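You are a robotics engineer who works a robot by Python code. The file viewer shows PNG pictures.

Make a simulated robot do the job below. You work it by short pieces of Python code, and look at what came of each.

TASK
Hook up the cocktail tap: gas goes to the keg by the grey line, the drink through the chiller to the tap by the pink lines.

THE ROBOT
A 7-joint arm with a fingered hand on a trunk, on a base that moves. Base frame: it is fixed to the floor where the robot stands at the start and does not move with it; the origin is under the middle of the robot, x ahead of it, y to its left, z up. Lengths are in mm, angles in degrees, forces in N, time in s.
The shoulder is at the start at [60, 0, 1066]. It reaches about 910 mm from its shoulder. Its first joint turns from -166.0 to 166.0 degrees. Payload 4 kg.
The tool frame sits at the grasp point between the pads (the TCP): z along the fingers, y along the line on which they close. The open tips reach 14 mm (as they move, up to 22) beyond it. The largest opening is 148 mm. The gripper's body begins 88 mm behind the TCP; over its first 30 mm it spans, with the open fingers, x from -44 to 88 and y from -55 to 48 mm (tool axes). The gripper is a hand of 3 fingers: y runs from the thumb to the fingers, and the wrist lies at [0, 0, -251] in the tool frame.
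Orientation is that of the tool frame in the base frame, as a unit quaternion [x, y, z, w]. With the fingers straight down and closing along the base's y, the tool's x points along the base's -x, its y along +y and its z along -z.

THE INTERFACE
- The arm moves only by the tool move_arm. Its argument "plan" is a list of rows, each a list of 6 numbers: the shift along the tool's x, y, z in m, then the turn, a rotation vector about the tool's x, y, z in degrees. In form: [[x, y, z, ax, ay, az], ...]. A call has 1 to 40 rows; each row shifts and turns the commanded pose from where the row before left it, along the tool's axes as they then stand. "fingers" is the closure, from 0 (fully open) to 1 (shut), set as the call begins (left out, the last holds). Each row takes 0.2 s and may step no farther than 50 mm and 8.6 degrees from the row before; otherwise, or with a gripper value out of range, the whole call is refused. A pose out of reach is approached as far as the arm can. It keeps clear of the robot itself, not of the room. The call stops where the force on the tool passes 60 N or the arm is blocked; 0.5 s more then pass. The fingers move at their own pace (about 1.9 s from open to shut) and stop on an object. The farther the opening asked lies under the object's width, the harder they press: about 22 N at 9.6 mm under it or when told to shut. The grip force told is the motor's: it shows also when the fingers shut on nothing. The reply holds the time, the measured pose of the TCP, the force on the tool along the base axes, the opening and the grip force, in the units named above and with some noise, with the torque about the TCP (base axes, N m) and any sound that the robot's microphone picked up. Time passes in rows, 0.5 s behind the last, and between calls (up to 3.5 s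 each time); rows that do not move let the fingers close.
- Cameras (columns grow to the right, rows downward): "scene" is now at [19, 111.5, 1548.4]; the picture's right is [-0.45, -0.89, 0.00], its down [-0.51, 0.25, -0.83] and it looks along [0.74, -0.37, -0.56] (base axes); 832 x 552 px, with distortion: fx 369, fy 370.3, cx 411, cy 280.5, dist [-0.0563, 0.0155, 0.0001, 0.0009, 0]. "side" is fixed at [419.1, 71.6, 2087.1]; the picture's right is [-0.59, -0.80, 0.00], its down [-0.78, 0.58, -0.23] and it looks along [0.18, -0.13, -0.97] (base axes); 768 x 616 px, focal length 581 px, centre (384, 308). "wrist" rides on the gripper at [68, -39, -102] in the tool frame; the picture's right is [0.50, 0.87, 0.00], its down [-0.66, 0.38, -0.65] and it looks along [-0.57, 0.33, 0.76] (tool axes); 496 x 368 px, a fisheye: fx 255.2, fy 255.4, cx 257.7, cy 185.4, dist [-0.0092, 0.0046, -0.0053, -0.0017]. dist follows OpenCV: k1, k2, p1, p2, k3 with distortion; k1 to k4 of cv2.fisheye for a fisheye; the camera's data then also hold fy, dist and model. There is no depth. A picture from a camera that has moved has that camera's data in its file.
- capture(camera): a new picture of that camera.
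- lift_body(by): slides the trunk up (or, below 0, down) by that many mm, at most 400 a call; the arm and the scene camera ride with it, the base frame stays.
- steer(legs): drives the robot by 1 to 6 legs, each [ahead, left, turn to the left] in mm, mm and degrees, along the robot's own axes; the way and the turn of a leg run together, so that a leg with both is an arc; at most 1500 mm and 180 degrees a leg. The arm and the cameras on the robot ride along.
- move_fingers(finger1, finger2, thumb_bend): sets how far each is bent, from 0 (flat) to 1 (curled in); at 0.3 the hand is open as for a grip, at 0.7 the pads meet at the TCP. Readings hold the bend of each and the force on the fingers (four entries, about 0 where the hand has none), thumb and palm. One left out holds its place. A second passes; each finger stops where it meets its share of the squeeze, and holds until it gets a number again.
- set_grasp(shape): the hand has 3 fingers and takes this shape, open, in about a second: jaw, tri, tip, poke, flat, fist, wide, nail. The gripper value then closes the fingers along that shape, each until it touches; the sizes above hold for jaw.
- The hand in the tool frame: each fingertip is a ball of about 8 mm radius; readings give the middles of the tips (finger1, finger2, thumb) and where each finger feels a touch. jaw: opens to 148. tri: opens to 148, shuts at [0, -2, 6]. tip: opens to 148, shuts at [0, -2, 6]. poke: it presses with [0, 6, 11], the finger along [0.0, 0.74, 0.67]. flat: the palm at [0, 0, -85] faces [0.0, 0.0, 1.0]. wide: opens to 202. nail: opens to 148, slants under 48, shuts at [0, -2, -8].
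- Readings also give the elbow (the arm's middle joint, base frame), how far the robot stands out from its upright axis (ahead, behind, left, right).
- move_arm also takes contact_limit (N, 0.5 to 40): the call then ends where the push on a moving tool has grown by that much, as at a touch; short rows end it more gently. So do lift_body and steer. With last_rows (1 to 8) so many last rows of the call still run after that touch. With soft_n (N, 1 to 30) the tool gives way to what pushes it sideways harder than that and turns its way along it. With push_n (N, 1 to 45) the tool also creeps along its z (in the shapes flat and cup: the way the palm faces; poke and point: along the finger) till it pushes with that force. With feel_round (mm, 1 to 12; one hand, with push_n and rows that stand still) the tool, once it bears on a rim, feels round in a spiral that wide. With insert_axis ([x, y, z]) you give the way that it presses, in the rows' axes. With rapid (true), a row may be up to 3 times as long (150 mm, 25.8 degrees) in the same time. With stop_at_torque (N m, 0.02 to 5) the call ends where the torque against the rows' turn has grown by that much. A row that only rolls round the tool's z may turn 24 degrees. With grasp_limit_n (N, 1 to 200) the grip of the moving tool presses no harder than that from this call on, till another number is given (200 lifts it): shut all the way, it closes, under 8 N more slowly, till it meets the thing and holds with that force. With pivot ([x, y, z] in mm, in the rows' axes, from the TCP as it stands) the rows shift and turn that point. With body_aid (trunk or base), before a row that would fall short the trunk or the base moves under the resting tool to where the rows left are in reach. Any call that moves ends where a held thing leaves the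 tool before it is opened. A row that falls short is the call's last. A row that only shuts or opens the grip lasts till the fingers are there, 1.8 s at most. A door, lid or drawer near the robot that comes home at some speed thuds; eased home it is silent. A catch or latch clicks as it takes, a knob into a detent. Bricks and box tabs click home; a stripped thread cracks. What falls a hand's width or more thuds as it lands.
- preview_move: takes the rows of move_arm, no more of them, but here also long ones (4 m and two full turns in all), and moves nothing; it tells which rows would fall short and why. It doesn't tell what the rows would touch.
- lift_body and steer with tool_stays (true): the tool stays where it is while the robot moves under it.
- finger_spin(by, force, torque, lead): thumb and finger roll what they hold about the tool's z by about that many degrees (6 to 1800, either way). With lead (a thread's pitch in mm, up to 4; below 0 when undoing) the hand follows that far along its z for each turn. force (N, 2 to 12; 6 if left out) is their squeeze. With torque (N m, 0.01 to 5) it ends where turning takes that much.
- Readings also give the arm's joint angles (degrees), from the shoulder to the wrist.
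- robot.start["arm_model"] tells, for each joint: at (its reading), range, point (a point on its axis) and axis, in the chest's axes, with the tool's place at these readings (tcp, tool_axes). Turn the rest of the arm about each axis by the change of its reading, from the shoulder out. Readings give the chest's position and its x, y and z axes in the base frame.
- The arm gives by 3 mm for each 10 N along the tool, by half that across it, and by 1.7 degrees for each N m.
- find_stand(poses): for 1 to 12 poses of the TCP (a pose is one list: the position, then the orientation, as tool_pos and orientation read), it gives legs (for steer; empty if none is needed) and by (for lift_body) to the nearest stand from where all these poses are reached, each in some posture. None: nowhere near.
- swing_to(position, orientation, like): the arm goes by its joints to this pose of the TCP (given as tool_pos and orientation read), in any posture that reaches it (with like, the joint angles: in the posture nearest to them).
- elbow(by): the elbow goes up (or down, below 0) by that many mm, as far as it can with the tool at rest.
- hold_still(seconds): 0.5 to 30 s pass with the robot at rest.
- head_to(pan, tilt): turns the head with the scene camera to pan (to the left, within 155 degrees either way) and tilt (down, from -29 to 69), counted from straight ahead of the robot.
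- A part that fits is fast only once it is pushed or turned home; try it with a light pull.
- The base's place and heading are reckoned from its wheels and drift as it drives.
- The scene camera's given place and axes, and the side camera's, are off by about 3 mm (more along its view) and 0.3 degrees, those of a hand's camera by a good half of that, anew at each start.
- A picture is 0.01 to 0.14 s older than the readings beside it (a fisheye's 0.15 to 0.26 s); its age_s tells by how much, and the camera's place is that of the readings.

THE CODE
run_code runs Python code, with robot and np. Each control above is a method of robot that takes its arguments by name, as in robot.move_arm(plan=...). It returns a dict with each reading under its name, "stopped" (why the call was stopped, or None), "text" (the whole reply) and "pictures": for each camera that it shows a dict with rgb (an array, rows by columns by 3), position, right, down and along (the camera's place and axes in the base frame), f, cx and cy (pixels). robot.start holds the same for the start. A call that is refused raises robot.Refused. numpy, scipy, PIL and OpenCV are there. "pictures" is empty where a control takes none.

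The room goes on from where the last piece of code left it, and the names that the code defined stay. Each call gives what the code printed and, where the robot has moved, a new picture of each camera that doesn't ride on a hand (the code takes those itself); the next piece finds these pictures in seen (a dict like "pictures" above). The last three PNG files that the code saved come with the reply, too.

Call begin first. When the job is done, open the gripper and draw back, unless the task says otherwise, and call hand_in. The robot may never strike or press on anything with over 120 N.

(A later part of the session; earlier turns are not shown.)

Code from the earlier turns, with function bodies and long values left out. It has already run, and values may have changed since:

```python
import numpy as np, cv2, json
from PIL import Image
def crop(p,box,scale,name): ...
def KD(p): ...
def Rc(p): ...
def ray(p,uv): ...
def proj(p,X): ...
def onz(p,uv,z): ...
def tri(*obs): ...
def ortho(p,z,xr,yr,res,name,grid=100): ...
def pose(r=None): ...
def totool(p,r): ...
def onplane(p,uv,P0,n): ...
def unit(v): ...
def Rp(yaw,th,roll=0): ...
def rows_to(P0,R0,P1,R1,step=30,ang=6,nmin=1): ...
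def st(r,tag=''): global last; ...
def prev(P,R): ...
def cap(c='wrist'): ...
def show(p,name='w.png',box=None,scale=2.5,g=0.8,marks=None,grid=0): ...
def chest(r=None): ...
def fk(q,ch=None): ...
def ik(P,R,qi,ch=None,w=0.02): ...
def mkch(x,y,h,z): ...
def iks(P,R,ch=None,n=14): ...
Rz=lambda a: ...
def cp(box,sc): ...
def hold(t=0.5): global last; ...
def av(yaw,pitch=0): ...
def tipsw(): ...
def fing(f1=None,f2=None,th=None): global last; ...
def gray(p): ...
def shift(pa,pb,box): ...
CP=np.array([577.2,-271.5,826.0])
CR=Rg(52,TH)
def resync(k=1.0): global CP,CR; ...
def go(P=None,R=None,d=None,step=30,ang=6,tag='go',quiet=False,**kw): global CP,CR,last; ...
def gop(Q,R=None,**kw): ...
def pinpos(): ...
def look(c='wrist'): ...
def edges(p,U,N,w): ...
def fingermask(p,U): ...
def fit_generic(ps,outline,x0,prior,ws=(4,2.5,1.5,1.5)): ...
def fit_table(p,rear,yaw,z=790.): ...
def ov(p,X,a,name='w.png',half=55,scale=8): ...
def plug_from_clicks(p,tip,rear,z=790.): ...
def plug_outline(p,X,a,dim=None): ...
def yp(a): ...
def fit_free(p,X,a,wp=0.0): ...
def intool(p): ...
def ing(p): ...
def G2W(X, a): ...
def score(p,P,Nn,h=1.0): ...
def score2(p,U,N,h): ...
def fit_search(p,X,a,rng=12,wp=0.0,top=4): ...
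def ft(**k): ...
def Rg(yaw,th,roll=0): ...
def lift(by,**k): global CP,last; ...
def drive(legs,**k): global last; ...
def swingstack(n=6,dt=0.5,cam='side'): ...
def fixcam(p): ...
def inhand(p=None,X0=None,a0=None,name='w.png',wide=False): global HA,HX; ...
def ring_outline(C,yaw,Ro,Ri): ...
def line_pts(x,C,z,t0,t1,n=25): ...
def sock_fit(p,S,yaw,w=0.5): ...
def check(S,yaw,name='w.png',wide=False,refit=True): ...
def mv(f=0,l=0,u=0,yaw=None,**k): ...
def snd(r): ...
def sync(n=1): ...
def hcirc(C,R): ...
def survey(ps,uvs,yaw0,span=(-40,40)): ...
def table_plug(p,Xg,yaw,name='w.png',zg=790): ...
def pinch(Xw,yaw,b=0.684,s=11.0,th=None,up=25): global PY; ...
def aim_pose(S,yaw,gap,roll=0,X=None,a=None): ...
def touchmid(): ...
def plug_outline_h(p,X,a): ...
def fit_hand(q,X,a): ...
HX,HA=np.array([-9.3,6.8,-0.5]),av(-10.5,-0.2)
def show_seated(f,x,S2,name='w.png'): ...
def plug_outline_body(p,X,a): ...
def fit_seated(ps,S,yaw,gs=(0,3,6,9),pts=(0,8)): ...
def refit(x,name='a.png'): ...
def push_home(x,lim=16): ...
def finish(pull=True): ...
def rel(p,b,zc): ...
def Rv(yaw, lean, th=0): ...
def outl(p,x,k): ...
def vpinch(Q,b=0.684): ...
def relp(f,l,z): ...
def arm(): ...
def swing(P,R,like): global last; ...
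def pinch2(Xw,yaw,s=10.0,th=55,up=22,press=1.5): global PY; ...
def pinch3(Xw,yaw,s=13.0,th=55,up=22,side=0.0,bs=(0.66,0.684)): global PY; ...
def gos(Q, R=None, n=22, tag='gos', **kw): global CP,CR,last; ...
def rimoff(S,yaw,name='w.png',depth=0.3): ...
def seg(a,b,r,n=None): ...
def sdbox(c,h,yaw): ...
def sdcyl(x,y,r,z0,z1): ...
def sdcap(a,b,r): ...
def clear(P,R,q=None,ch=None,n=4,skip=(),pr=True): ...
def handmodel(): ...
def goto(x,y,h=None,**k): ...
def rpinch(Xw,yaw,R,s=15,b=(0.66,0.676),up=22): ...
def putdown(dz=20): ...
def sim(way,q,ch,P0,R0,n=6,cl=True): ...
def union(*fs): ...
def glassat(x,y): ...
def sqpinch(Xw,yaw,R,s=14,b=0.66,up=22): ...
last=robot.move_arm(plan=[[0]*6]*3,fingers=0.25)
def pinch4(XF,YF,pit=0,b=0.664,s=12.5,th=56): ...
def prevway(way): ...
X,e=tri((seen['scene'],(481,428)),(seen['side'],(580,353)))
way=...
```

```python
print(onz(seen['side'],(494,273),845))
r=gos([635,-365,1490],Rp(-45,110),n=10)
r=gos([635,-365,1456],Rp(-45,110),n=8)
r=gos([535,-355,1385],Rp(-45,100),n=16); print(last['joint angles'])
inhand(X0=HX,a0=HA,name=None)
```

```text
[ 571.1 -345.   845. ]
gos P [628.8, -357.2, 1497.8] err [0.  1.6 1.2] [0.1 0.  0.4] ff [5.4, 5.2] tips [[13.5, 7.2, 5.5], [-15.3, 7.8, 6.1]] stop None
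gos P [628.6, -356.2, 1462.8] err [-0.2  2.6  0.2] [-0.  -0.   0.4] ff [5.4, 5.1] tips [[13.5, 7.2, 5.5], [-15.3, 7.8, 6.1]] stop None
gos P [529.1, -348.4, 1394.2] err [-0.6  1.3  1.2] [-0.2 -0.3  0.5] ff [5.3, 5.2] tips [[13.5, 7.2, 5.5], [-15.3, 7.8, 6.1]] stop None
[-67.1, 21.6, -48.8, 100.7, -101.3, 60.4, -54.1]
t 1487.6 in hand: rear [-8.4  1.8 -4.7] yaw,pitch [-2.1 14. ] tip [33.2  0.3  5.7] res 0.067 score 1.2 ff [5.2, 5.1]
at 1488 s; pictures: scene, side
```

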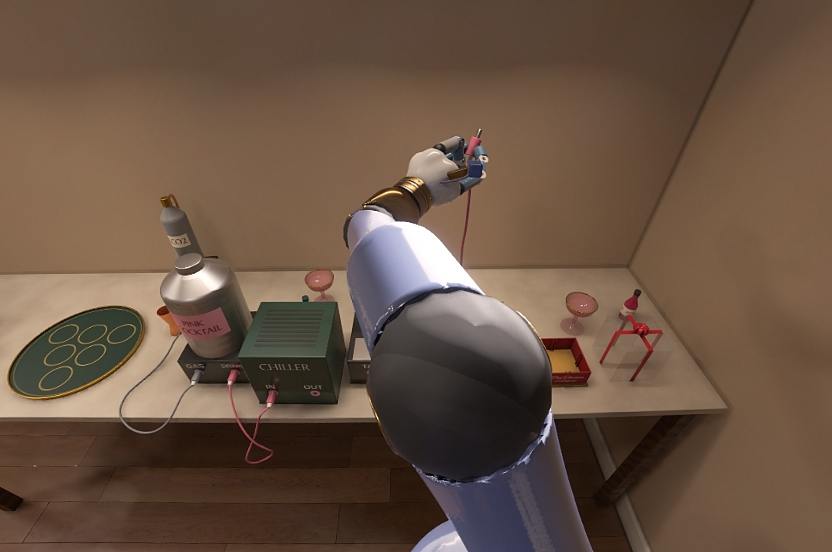

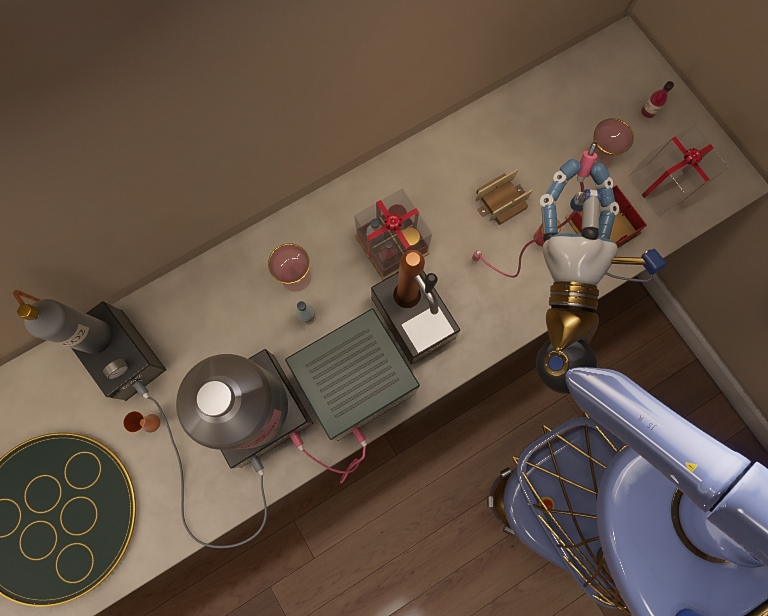

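```python
print(onz(seen['side'],(477,256),805))
r=gos([450,-330,1280],Rp(-45,92),n=16); print(last['joint angles'])
p=cap('side'); show(p,'a.png',box=(400,180,640,380),scale=4,grid=20);
```

```text
[ 631.3 -352.4  805. ]
gos P [446.1, -324.8, 1290.0] err [0.6 0.7 1. ] [-0.1 -0.3  0.3] ff [5.2, 5.0] tips [[13.5, 7.2, 5.5], [-15.3, 7.8, 6.1]] stop None
[-78.4, 15.5, -46.6, 120.7, -96.7, 70.0, -44.8]
at 1491 s; pictures: scene, side, a.png
```

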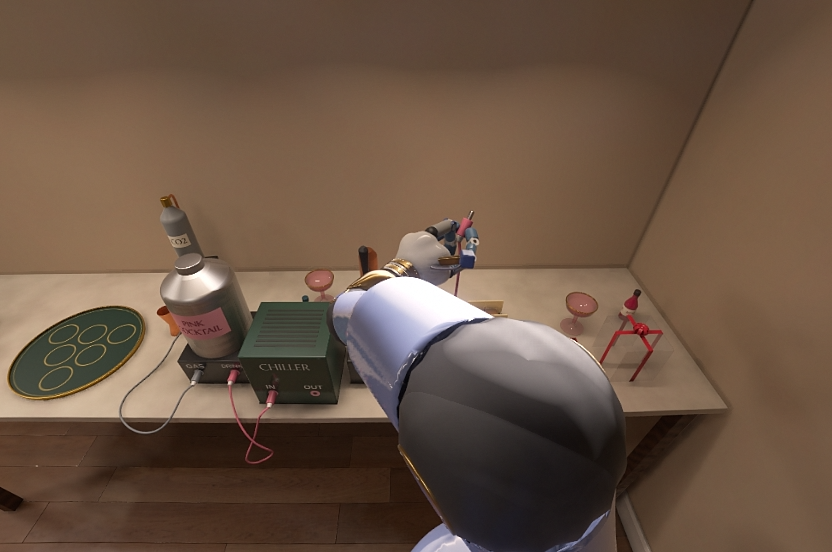

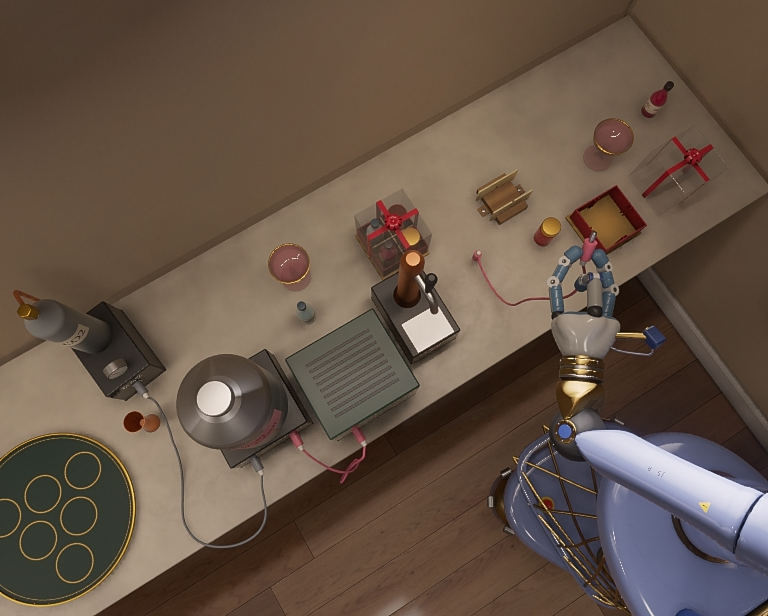

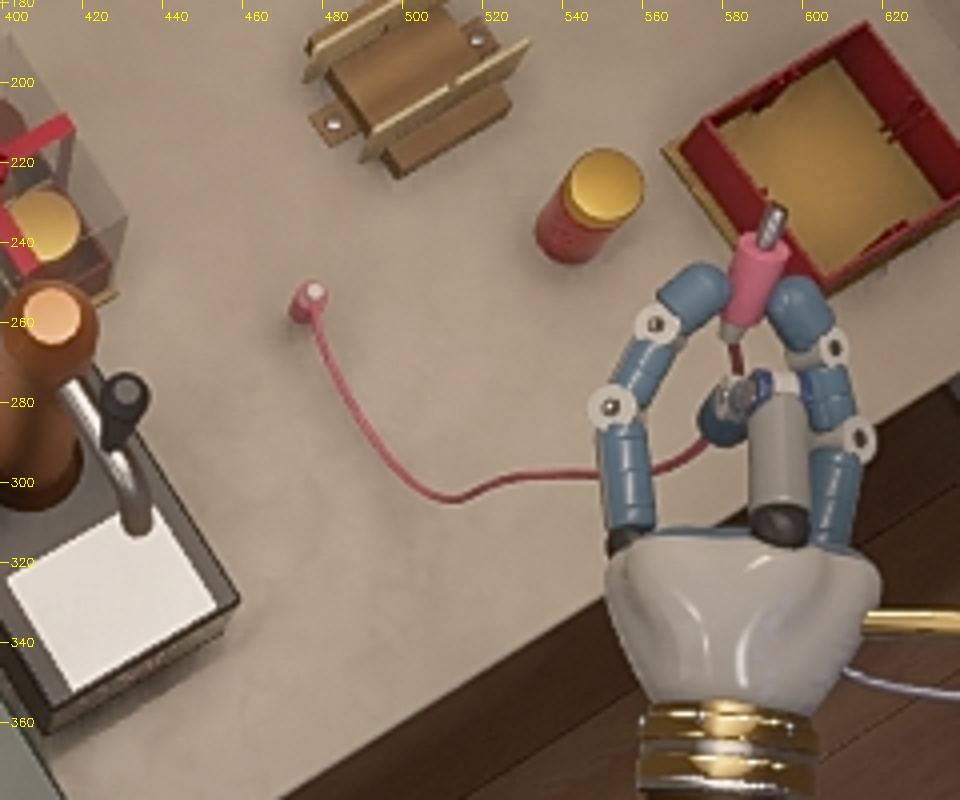

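```python
prevway([([350,-330,1275],Rp(-62,92))])
r=gos([350,-330,1275],Rp(-62,92),n=14); print(last['joint angles'])
p=cap('side'); show(p,'a.png',box=(400,180,640,380),scale=4,grid=20);
```

```text
every row is in reach
fingertips at the last pose, as now bent (base frame): [[338.0, -335.0, 1278.0], [363.0, -323.0, 1277.0], [330.0, -292.0, 1255.0]]
gos P [345.0, -325.0, 1285.8] err [-2.  -0.6  1.8] [-0.1  0.1  0.2] ff [5.1, 5.0] tips [[12.3, 6.6, 5.2], [-15.3, 7.8, 6.1]] stop None
[-84.9, 13.9, -42.8, 122.5, -79.3, 90.8, -48.1]
at 1495 s; pictures: scene, side, a.png
```

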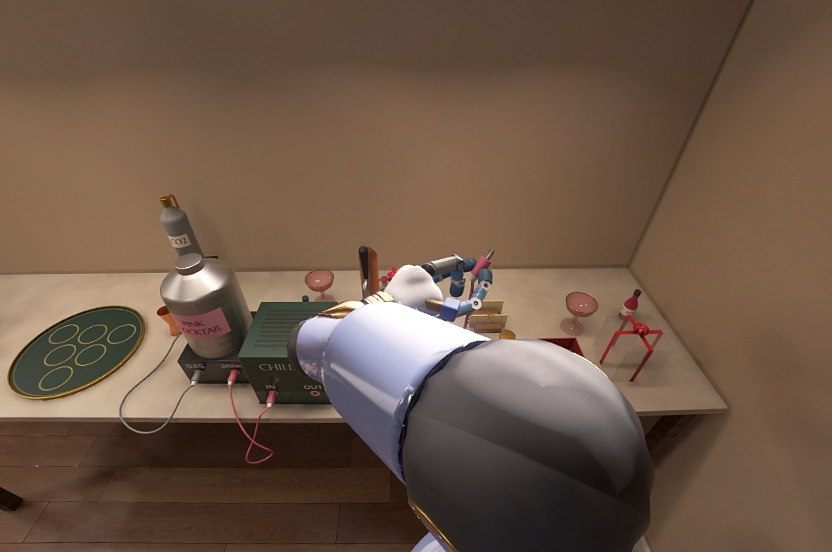

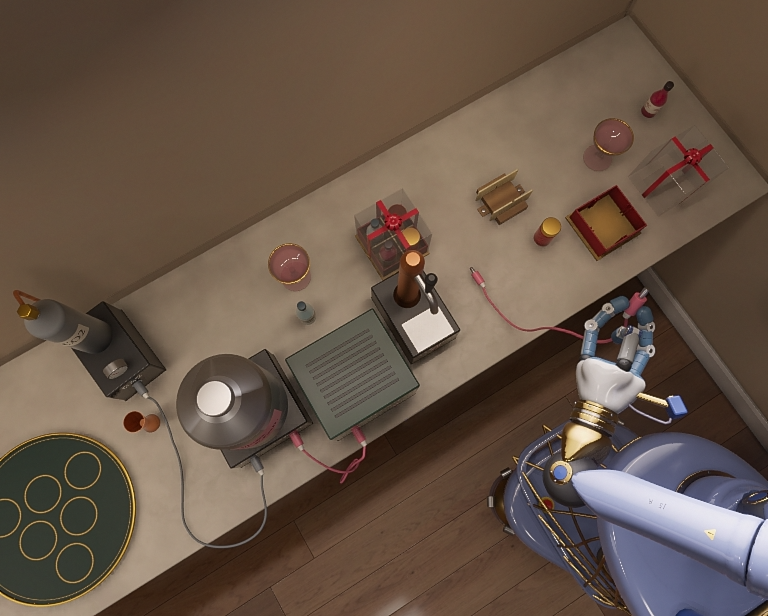

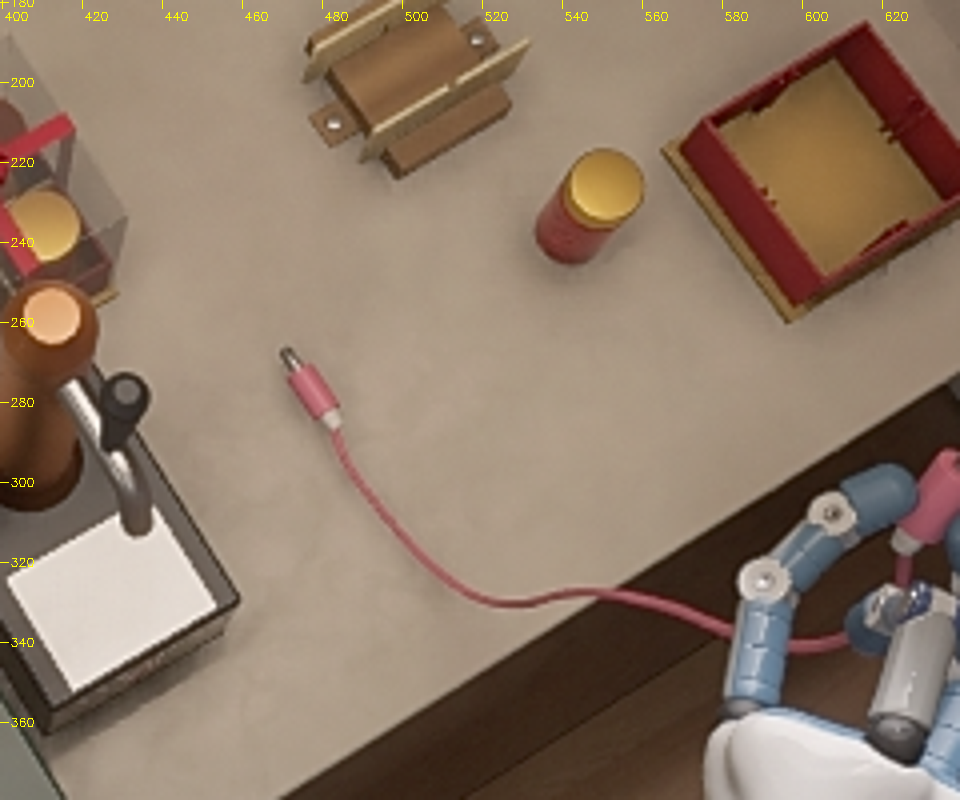

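```python
print(onz(seen['side'],(477,277),790))
inhand(X0=HX,a0=HA)
way=[([380,-220,1130],Rp(-45,80)),([385,-110,1020],Rp(-28,68)),([380,-10,900],Rp(-8,55))]
prevway(way)
r=gos(*way[0],n=16); print(last['joint angles'])
p=cap('side'); show(p,'a.png',box=(380,220,620,420),scale=4,grid=20);
```

```text
[ 593.8 -325.6  790. ]
t 1495.9 in hand: rear [-8.5  1.5 -4.9] yaw,pitch [-2.  15.9] tip [32.8  0.   6.9] res 0.024 score 1.19 ff [5.1, 4.9]
every row is in reach
fingertips at the last pose, as now bent (base frame): [[378.0, -22.0, 902.0], [382.0, 4.0, 901.0], [332.0, -4.0, 910.0]]
gos P [376.1, -217.4, 1141.1] err [-0.9 -0.4  1. ] [-0.2 -0.1  0.5] ff [5.2, 4.9] tips [[12.3, 6.6, 5.2], [-15.3, 7.8, 6.1]] stop None
[-84.4, 28.8, -33.2, 122.2, -73.7, 70.6, -36.1]
at 1499 s; pictures: scene, side, w.png, a.png
```

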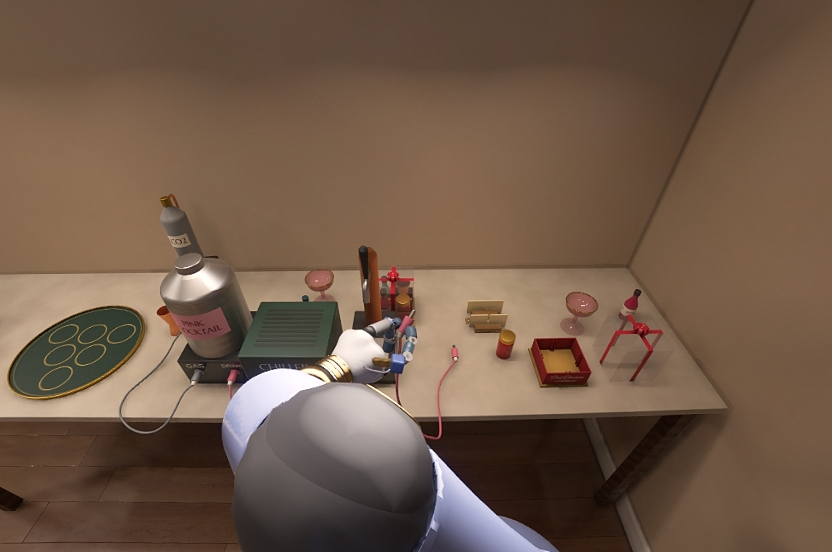

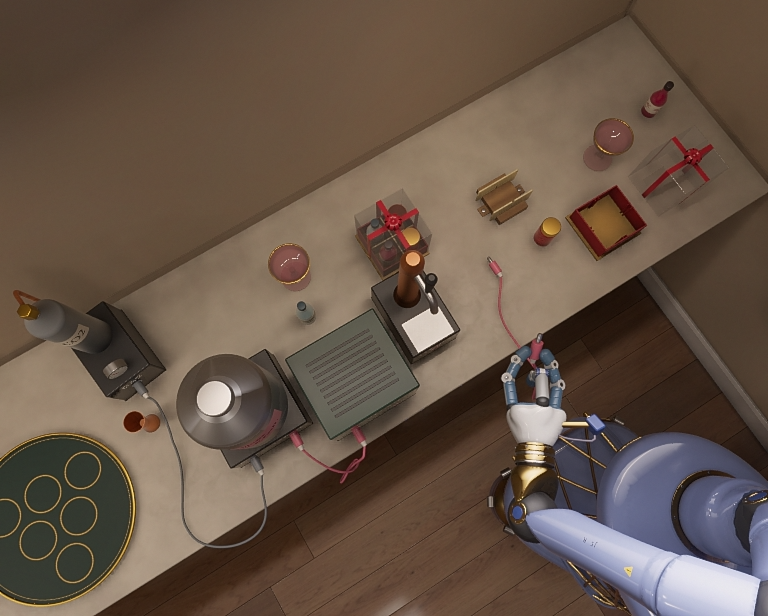

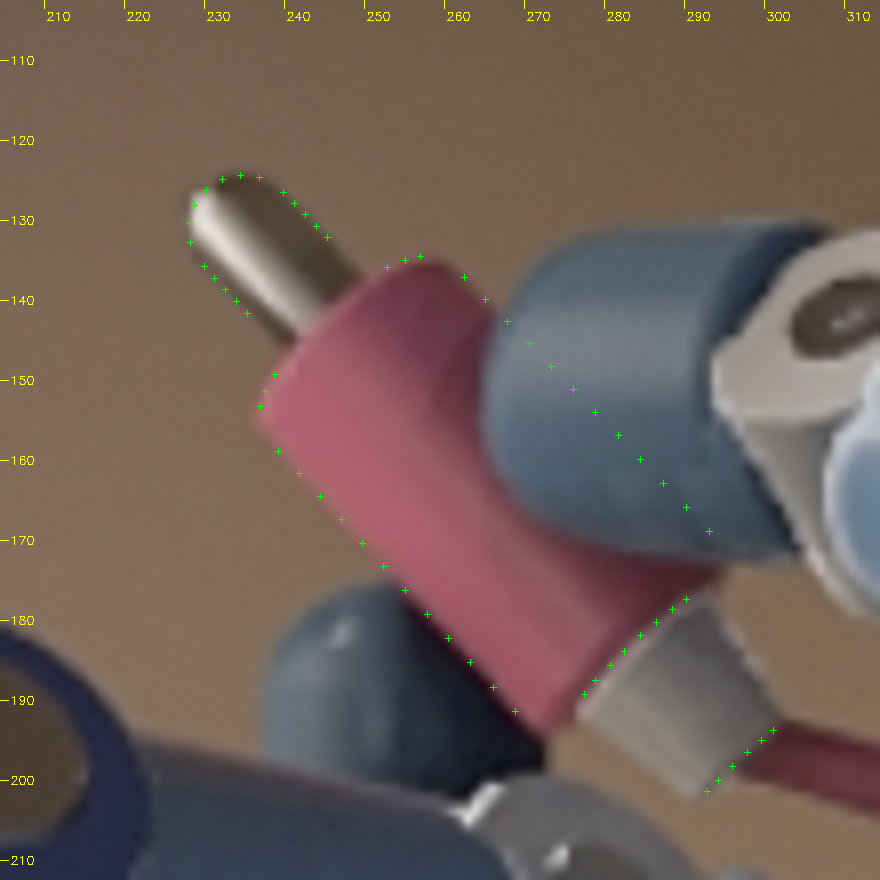

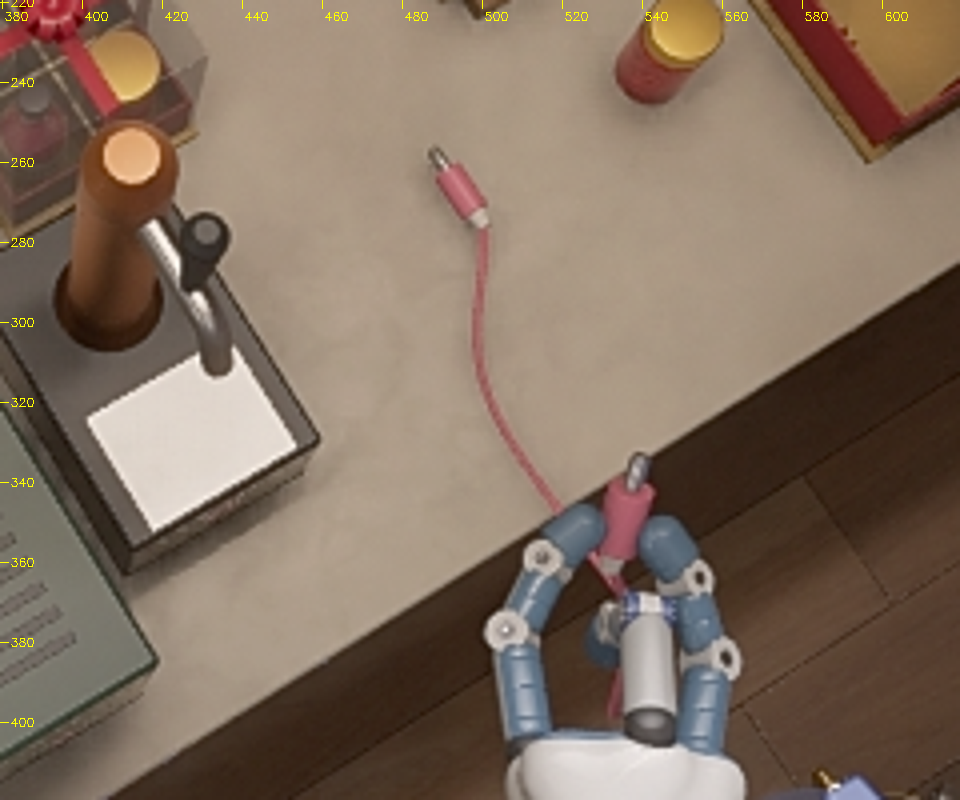

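```python
r=gos([385,-110,1020],Rp(-28,64),n=14); print(last['joint angles'])
r=gos([385,-8,890],Rp(-8,48),n=16); print(last['joint angles'],last['chest position'])
p1=look(); inhand(p1,X0=HX,a0=HA,name=None); show(p1,'w.png',scale=2.4,grid=20);
```

```text
gos P [382.0, -110.2, 1032.2] err [-1.8 -0.8  1.3] [-0.1  0.   0.2] ff [5.0, 4.9] tips [[12.3, 6.6, 5.2], [-15.3, 7.8, 6.1]] stop None
[-82.5, 35.7, -25.2, 118.2, -74.4, 51.6, -35.2]
gos P [384.8, -7.6, 900.7] err [-1.9  0.6 -0.2] [ 0.1 -0.   0.2] ff [4.9, 4.8] tips [[12.3, 6.6, 5.2], [-15.3, 7.8, 6.1]] stop None
[-76.7, 48.0, -18.8, 110.5, -86.9, 29.5, -31.7] [-108.1, -325.1, 1143.7]
t 1506.8 in hand: rear [-9.6 -0.3 -3.6] yaw,pitch [-0.2 16.5] tip [31.7 -0.4  8.6] res 0.041 score 1.41 ff [4.9, 4.8]
at 1507 s; pictures: scene, side, w.png
```

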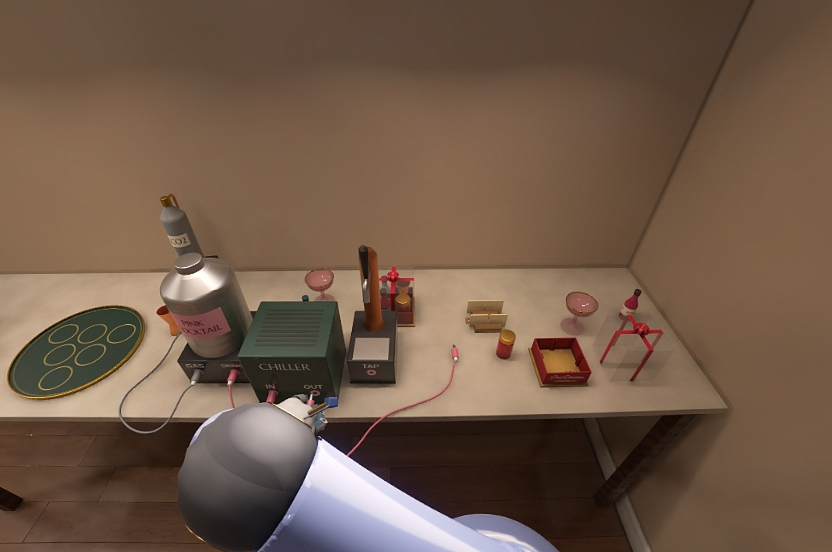

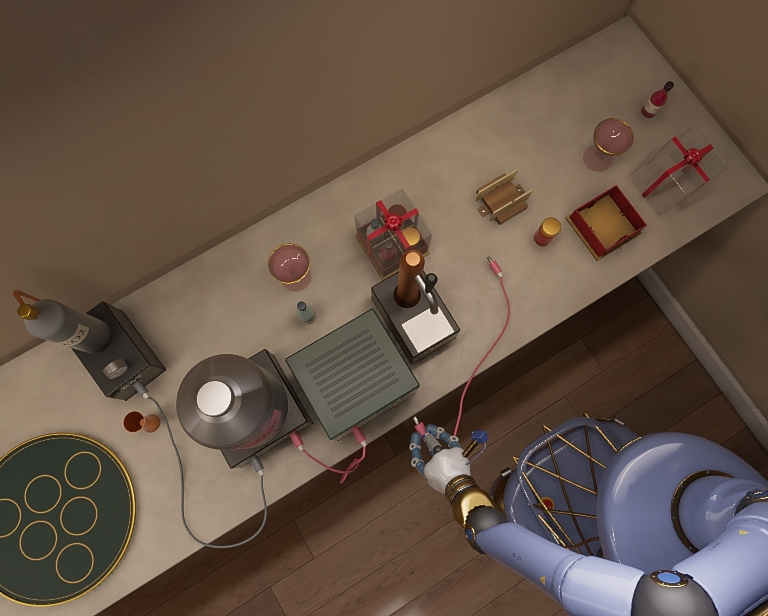

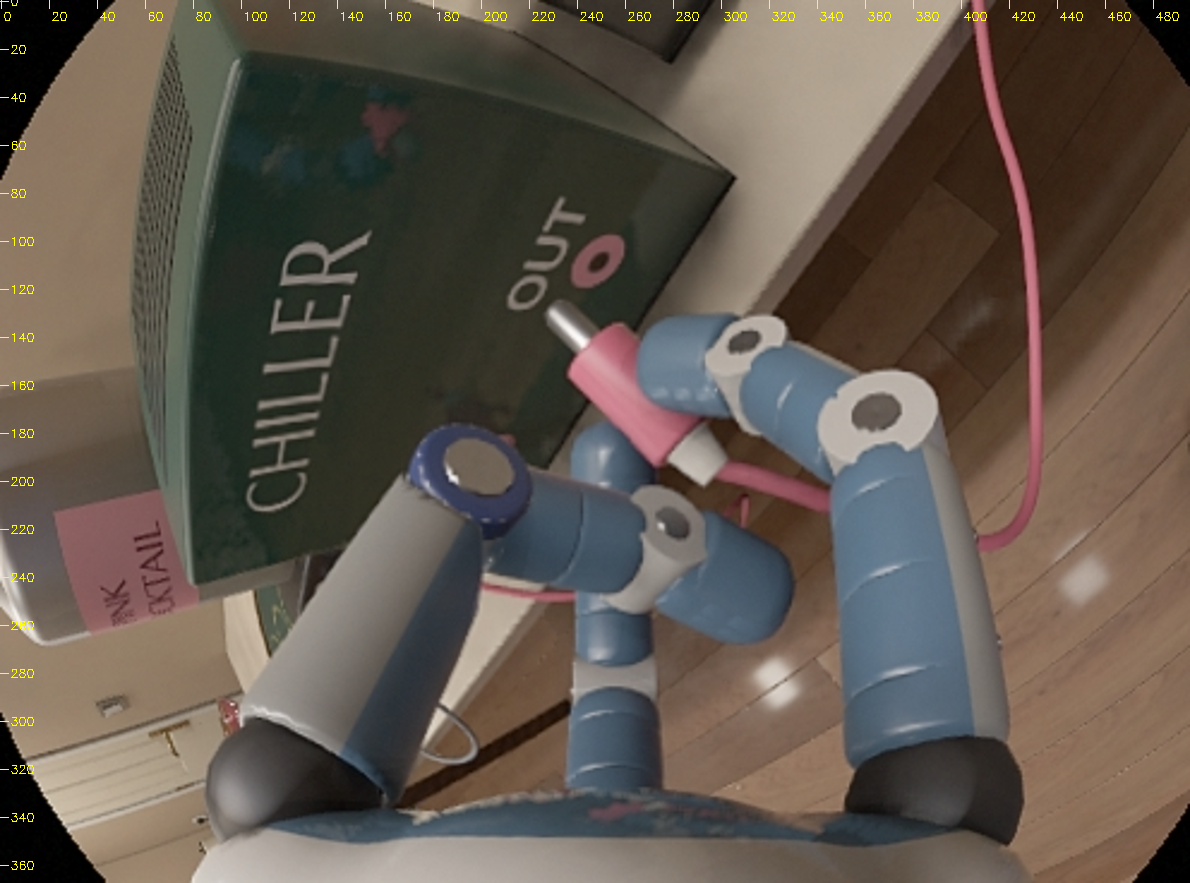

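```python
f1=fixcam(p1)
r=gos([398,30,850],Rp(-8,44),n=8); p2=look(); f2=fixcam(p2)
r=gos([400,-12,835],Rp(-6,42),n=8); p3=look(); f3=fixcam(p3)
S0=np.array([463,-2,831.])
ims=[]
for f in (f1,f2,f3):
    c=proj(f,S0); print(c); ims.append(show(f,None,box=(c[0]-45,c[1]-45,c[0]+45,c[1]+45),scale=5,marks=[c],grid=10)[:440,:440])
Image.fromarray(np.hstack(ims)).save('w.png')
```

```text
gos P [399.3, 28.4, 861.1] err [-1.1 -1.3  0.4] [ 0.1 -0.2  0.2] ff [5.1, 4.8] tips [[12.3, 6.6, 5.2], [-15.3, 7.8, 6.1]] stop None
gos P [399.3, -12.3, 847.0] err [-3.5 -0.   1.4] [ 0.1 -0.4  0.1] ff [5.0, 4.6] tips [[12.3, 6.6, 5.2], [-15.3, 7.8, 6.1]] stop None
[249.3 113.2]
[239.3  70.3]
[201.5 122.2]
at 1512 s; pictures: scene, side, w.png
```

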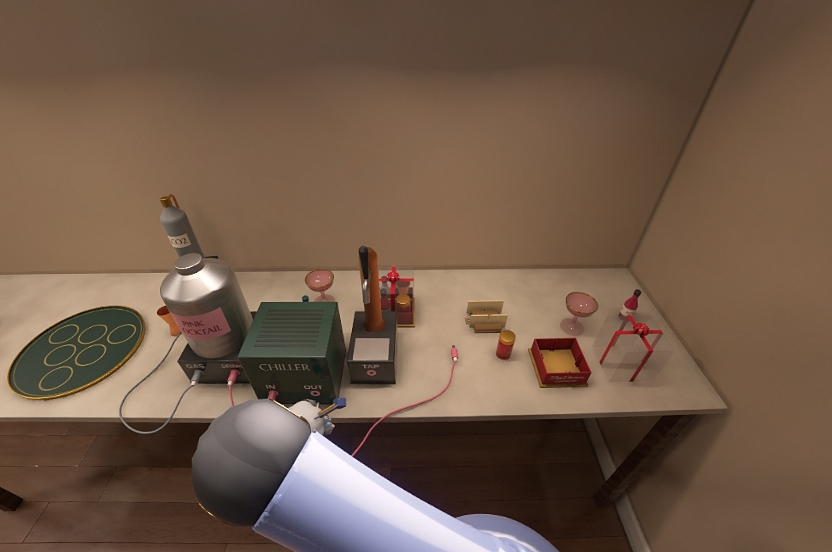

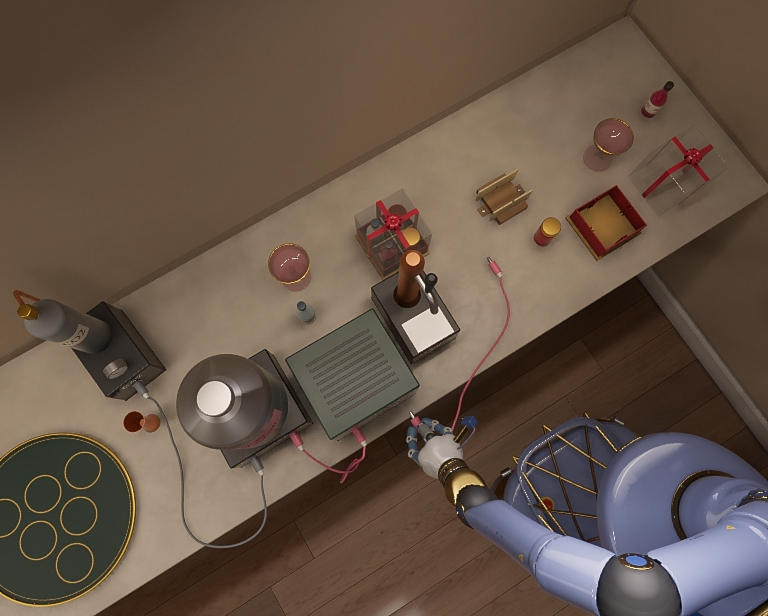

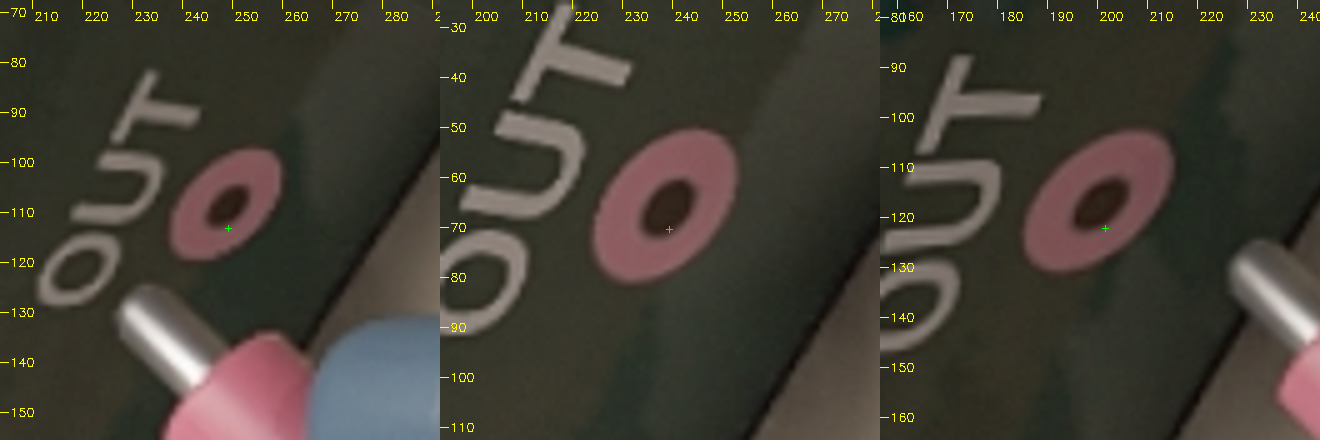

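```python
S,SYm=survey([f1,f2,f3],[(249,108.5),(239,66),(200.7,117.3)],-5.7); print(S,SYm)
SY=SYm if abs(SYm+5.7)<2.5 else -5.7
inhand(p3,X0=HX,a0=HA,name=None)
Q,R=aim_pose(S,SY,8); print(Q, SY)
r=gos(Q,R,n=8); print(last['joint angles'])
S2,d=check(S,SY)
```

```text
ring [465.5  -4.7 830.8] [0.6 0.4 0.3] [465.4  -4.6 830.9  -5.9] 0.25
 edge [ 0.6 -6.1] 0.02
 edge [ 0.1 -6.1] 0.02
 edge [ 0.9 -6.3] 0.0
[465.4  -4.6 830.9] -6.136508092467127
t 1511.5 in hand: rear [-8.3  1.  -5.5] yaw,pitch [-1.3 19.1] tip [32.3  0.1  8.5] res 0.101 score 1.3 ff [4.9, 4.7]
[421.5  -0.7 833.3] -6.136508092467127
gos P [423.3, -0.4, 843.5] err [-2.1  0.7 -0.1] [-0.2 -0.1  0.2] ff [4.9, 4.8] tips [[12.3, 6.6, 5.2], [-15.3, 7.8, 6.1]] stop None
[-62.0, 54.1, -11.4, 99.4, -76.1, 20.0, -53.5]
t 1514.0 in hand: rear [-9.6 -0.5 -3.8] yaw,pitch [ 1.2 16.5] tip [31.7  0.3  8.4] res 0.16 score 1.21 ff [5.0, 4.6]
  socket [465.4  -5.1 831. ] 1.64 0.22 tip-socket (fwd,left,up) [-8.7  0.9 -0.1] axis [ 2.5 -2.4] F [-1.1, 0.4, -0.7]
at 1514 s; pictures: scene, side, w.png
```

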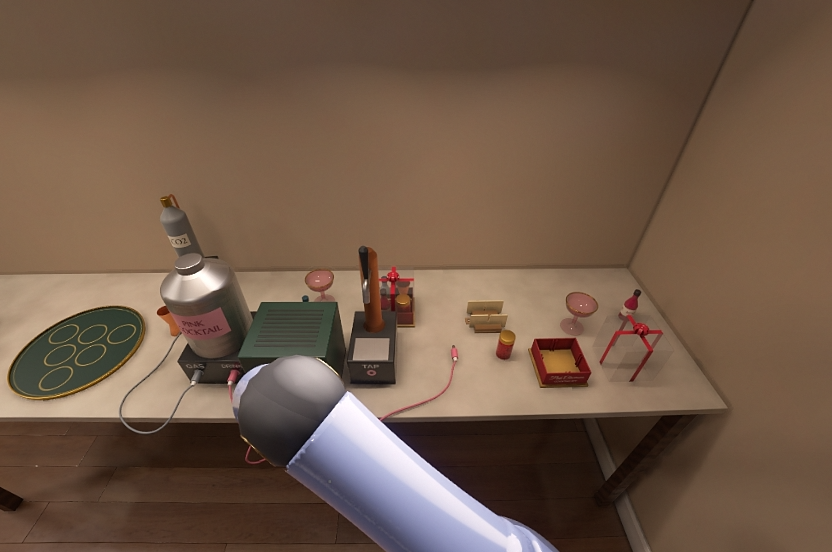

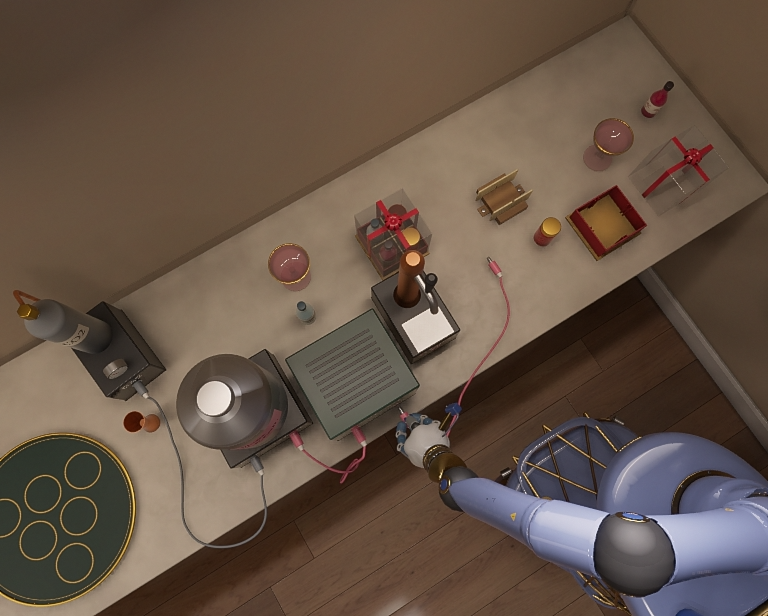

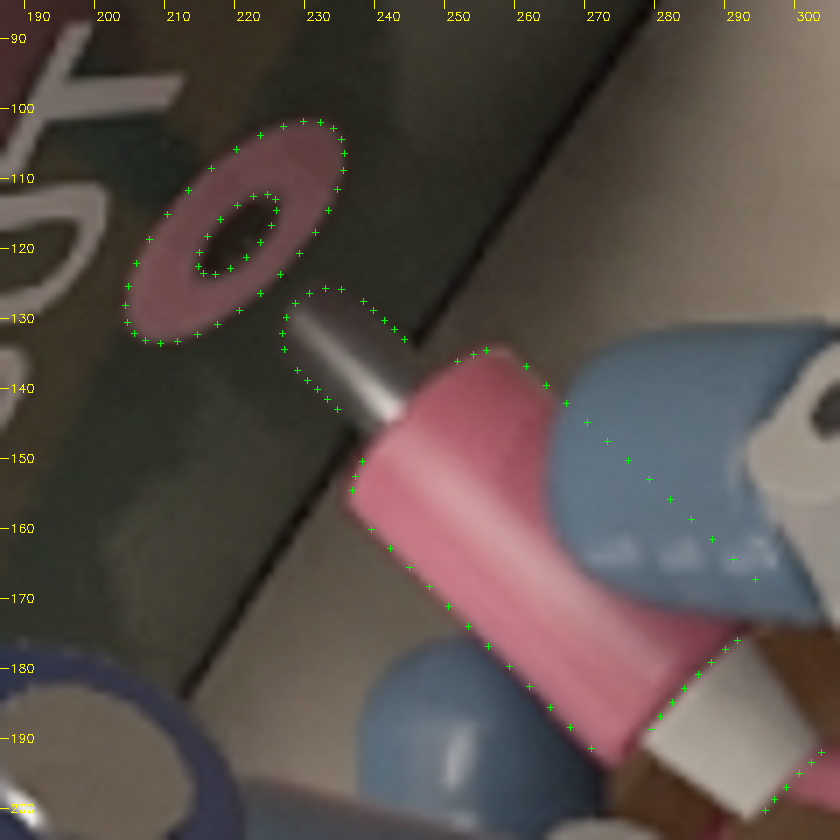

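```python
mv(4.5,-0.6,0.7,step=2); S2,d=check(S,SY,name=None)
P0=CP.copy()
r=mv(12,0,0,step=0.6,contact_limit=3); print((CP-P0)@Rz(SY)); snd(r)
S2,d=check(S,SY)
```

```text
go P [428.2, -3.5, 844.9] err [-1.6 -1.3  0.6] [-0.2 -0.1  0.3] F [0.5, 0.1, 0.2] ff [4.9, 4.7, 0.0, 0.1, 0.0, 0.1] stop None
t 1515.5 in hand: rear [-7.9  1.2 -6.1] yaw,pitch [-1.8 20.8] tip [32.3 -0.1  9.2] res 0.115 score 1.21 ff [4.9, 4.7]
  socket [465.   -5.  831.6] 1.45 0.22 tip-socket (fwd,left,up) [-3.  -0.3  0.7] axis [-0.3  1.7] F [-0.8, 0.3, -0.3]
go P [436.8, -4.1, 845.6] err [-4.9 -0.6  1.3] [-0.2 -0.1  0.2] F [-1.9, 0.9, -0.3] ff [5.8, 5.4, 0.0, 0.1, 0.0, 0.1] stop stopped in row 19: the force on the tool changed by as much as was asked; the commanded pose now lies on the row's line, as far along as the tool got
[ 7.2 -1.1  1.3]
t 1520.2 in hand: rear [-9.8  0.2 -5. ] yaw,pitch [-1.1 18.5] tip [31.  -0.6  8.7] res 0.049 score 1.17 ff [5.8, 5.5]
  socket [463.9  -5.5 831.2] 1.13 0.16 tip-socket (fwd,left,up) [ 3.9 -1.3  2.2] axis [ 0.3 -0.5] F [-1.2, -0.5, 0.1]
at 1520 s; pictures: scene, side, w.png
```

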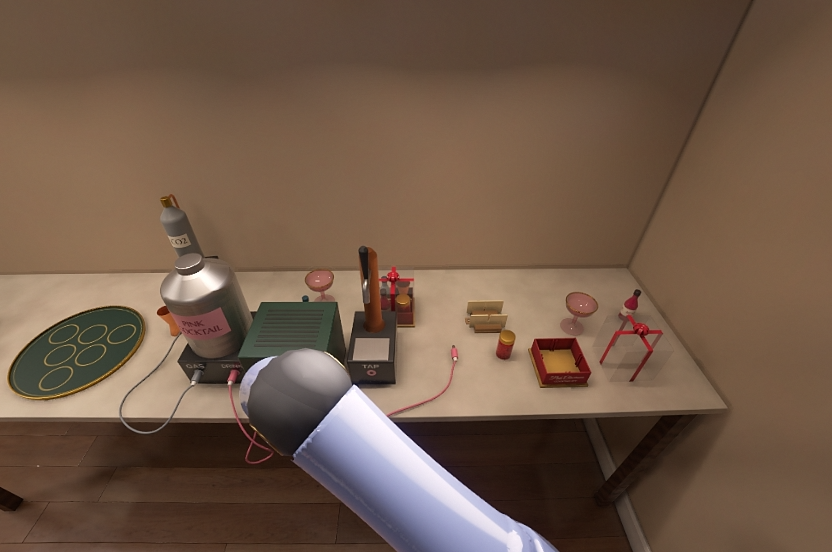

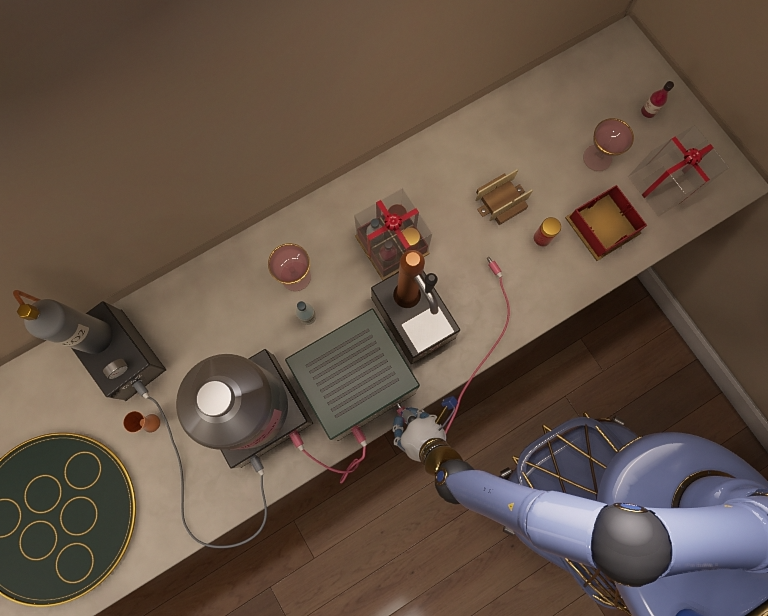

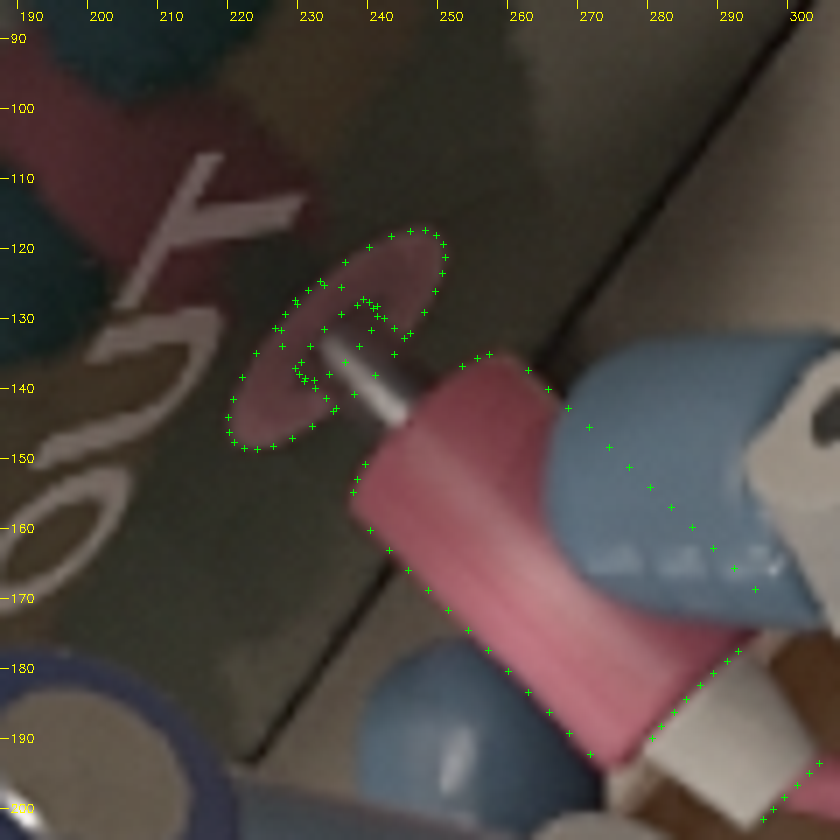

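```python
P0=CP.copy()
r=mv(10,0,-0.3,step=0.6,contact_limit=6); print((CP-P0)@Rz(SY)); snd(r)
S2,d=check(S,SY)
```

```text
go P [448.9, -3.7, 846.9] err [2.2 1.5 1.6] [-0.  -0.1 -0.2] F [2.0, 0.4, 1.7] ff [1.5, 2.6, 0.1, 0.1, 0.1, 0.1] stop stopped in row 17: the held thing left the tool; the commanded pose is now the measured one
[12.   1.7  1.3]
t 1525.0 in hand: rear [-7.2 -1.9 -6.4] yaw,pitch [ 8.8 14.2] tip [34.   4.4  4.2] res 0.053 score 0.83 ff [2.4, 2.0]
  socket [464.1  -3.9 831.8] 1.03 0.25 tip-socket (fwd,left,up) [17.   4.3 -2.5] axis [10.  -4.6] F [-2.0, -0.2, 3.0]
at 1525 s; pictures: scene, side, w.png
```

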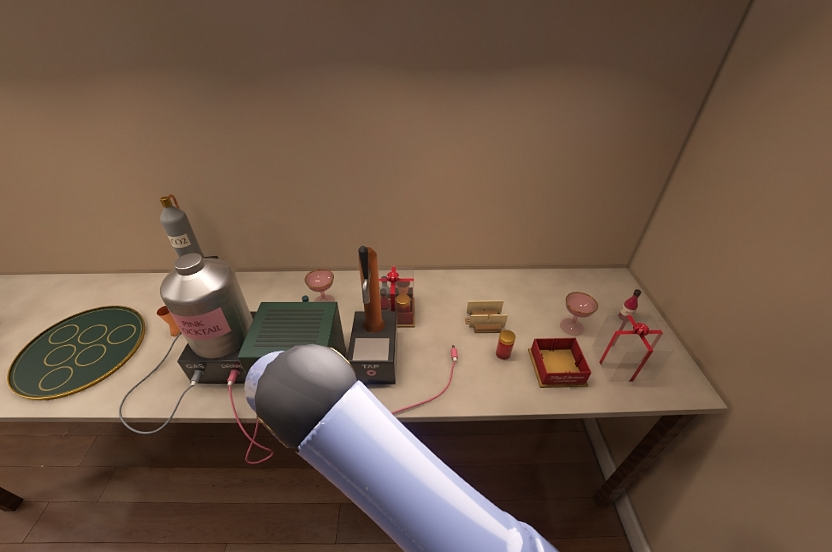

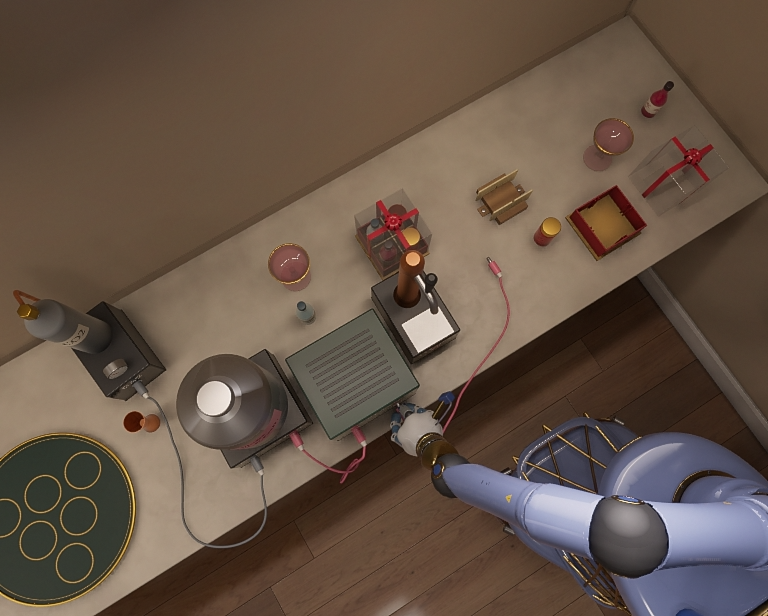

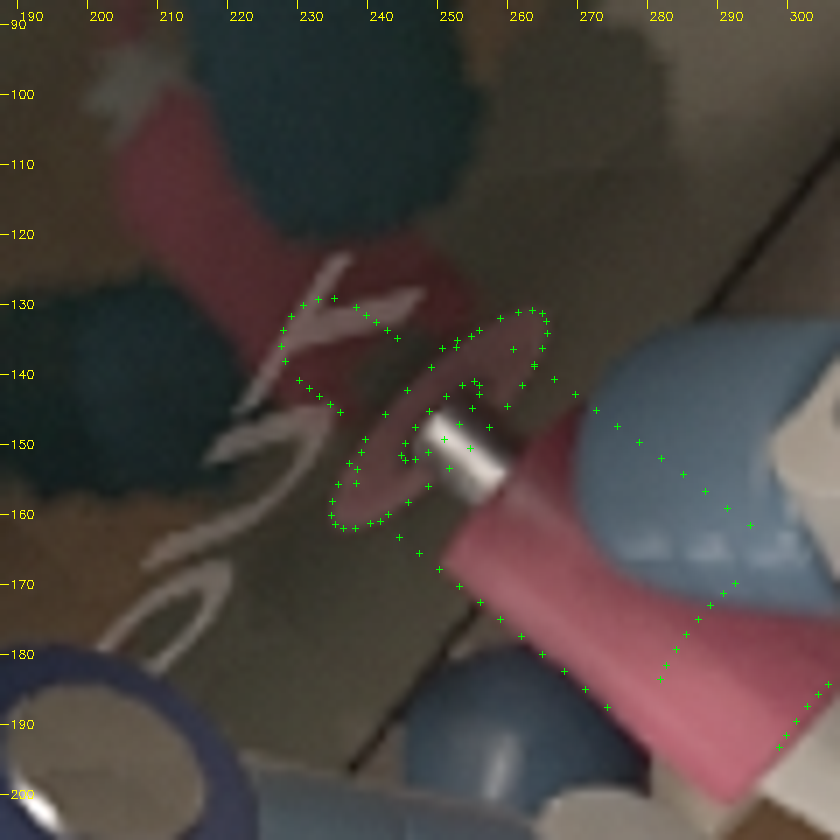

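```python
p=look(); f=fixcam(p); print(last['fingertips'],last['touch'],last['bend'],last['finger forces'],last['force'],pinpos())
S2,sc,e=sock_fit(p,S,SY); print(S2)
show(p,'w.png',box=(200,100,350,250),scale=6,g=0.6,grid=10);
xx=fit_seated([f],S2,SY); show_seated(f,xx,S2,'a.png')
```

```text
[[13.7, 6.3, 5.8], [-11.8, 2.0, 5.3], [-0.6, 28.5, -37.6]] [[6.9, 8.0, 8.8], [-8.0, 5.0, 13.4], None] [0.66, 0.68, 1.0] [1.1, 1.2, 0.0, 0.1, 0.0, 0.0] [0.2, 0.5, 1.3] [445.   -3.3 836.6]
[465.5  -5.1 832.7]
front-socket [-7.8 -0.2 -1. ] axis [-1.9  6. ] 0.97 0.09
at 1526 s; pictures: scene, side, w.png, a.png
```

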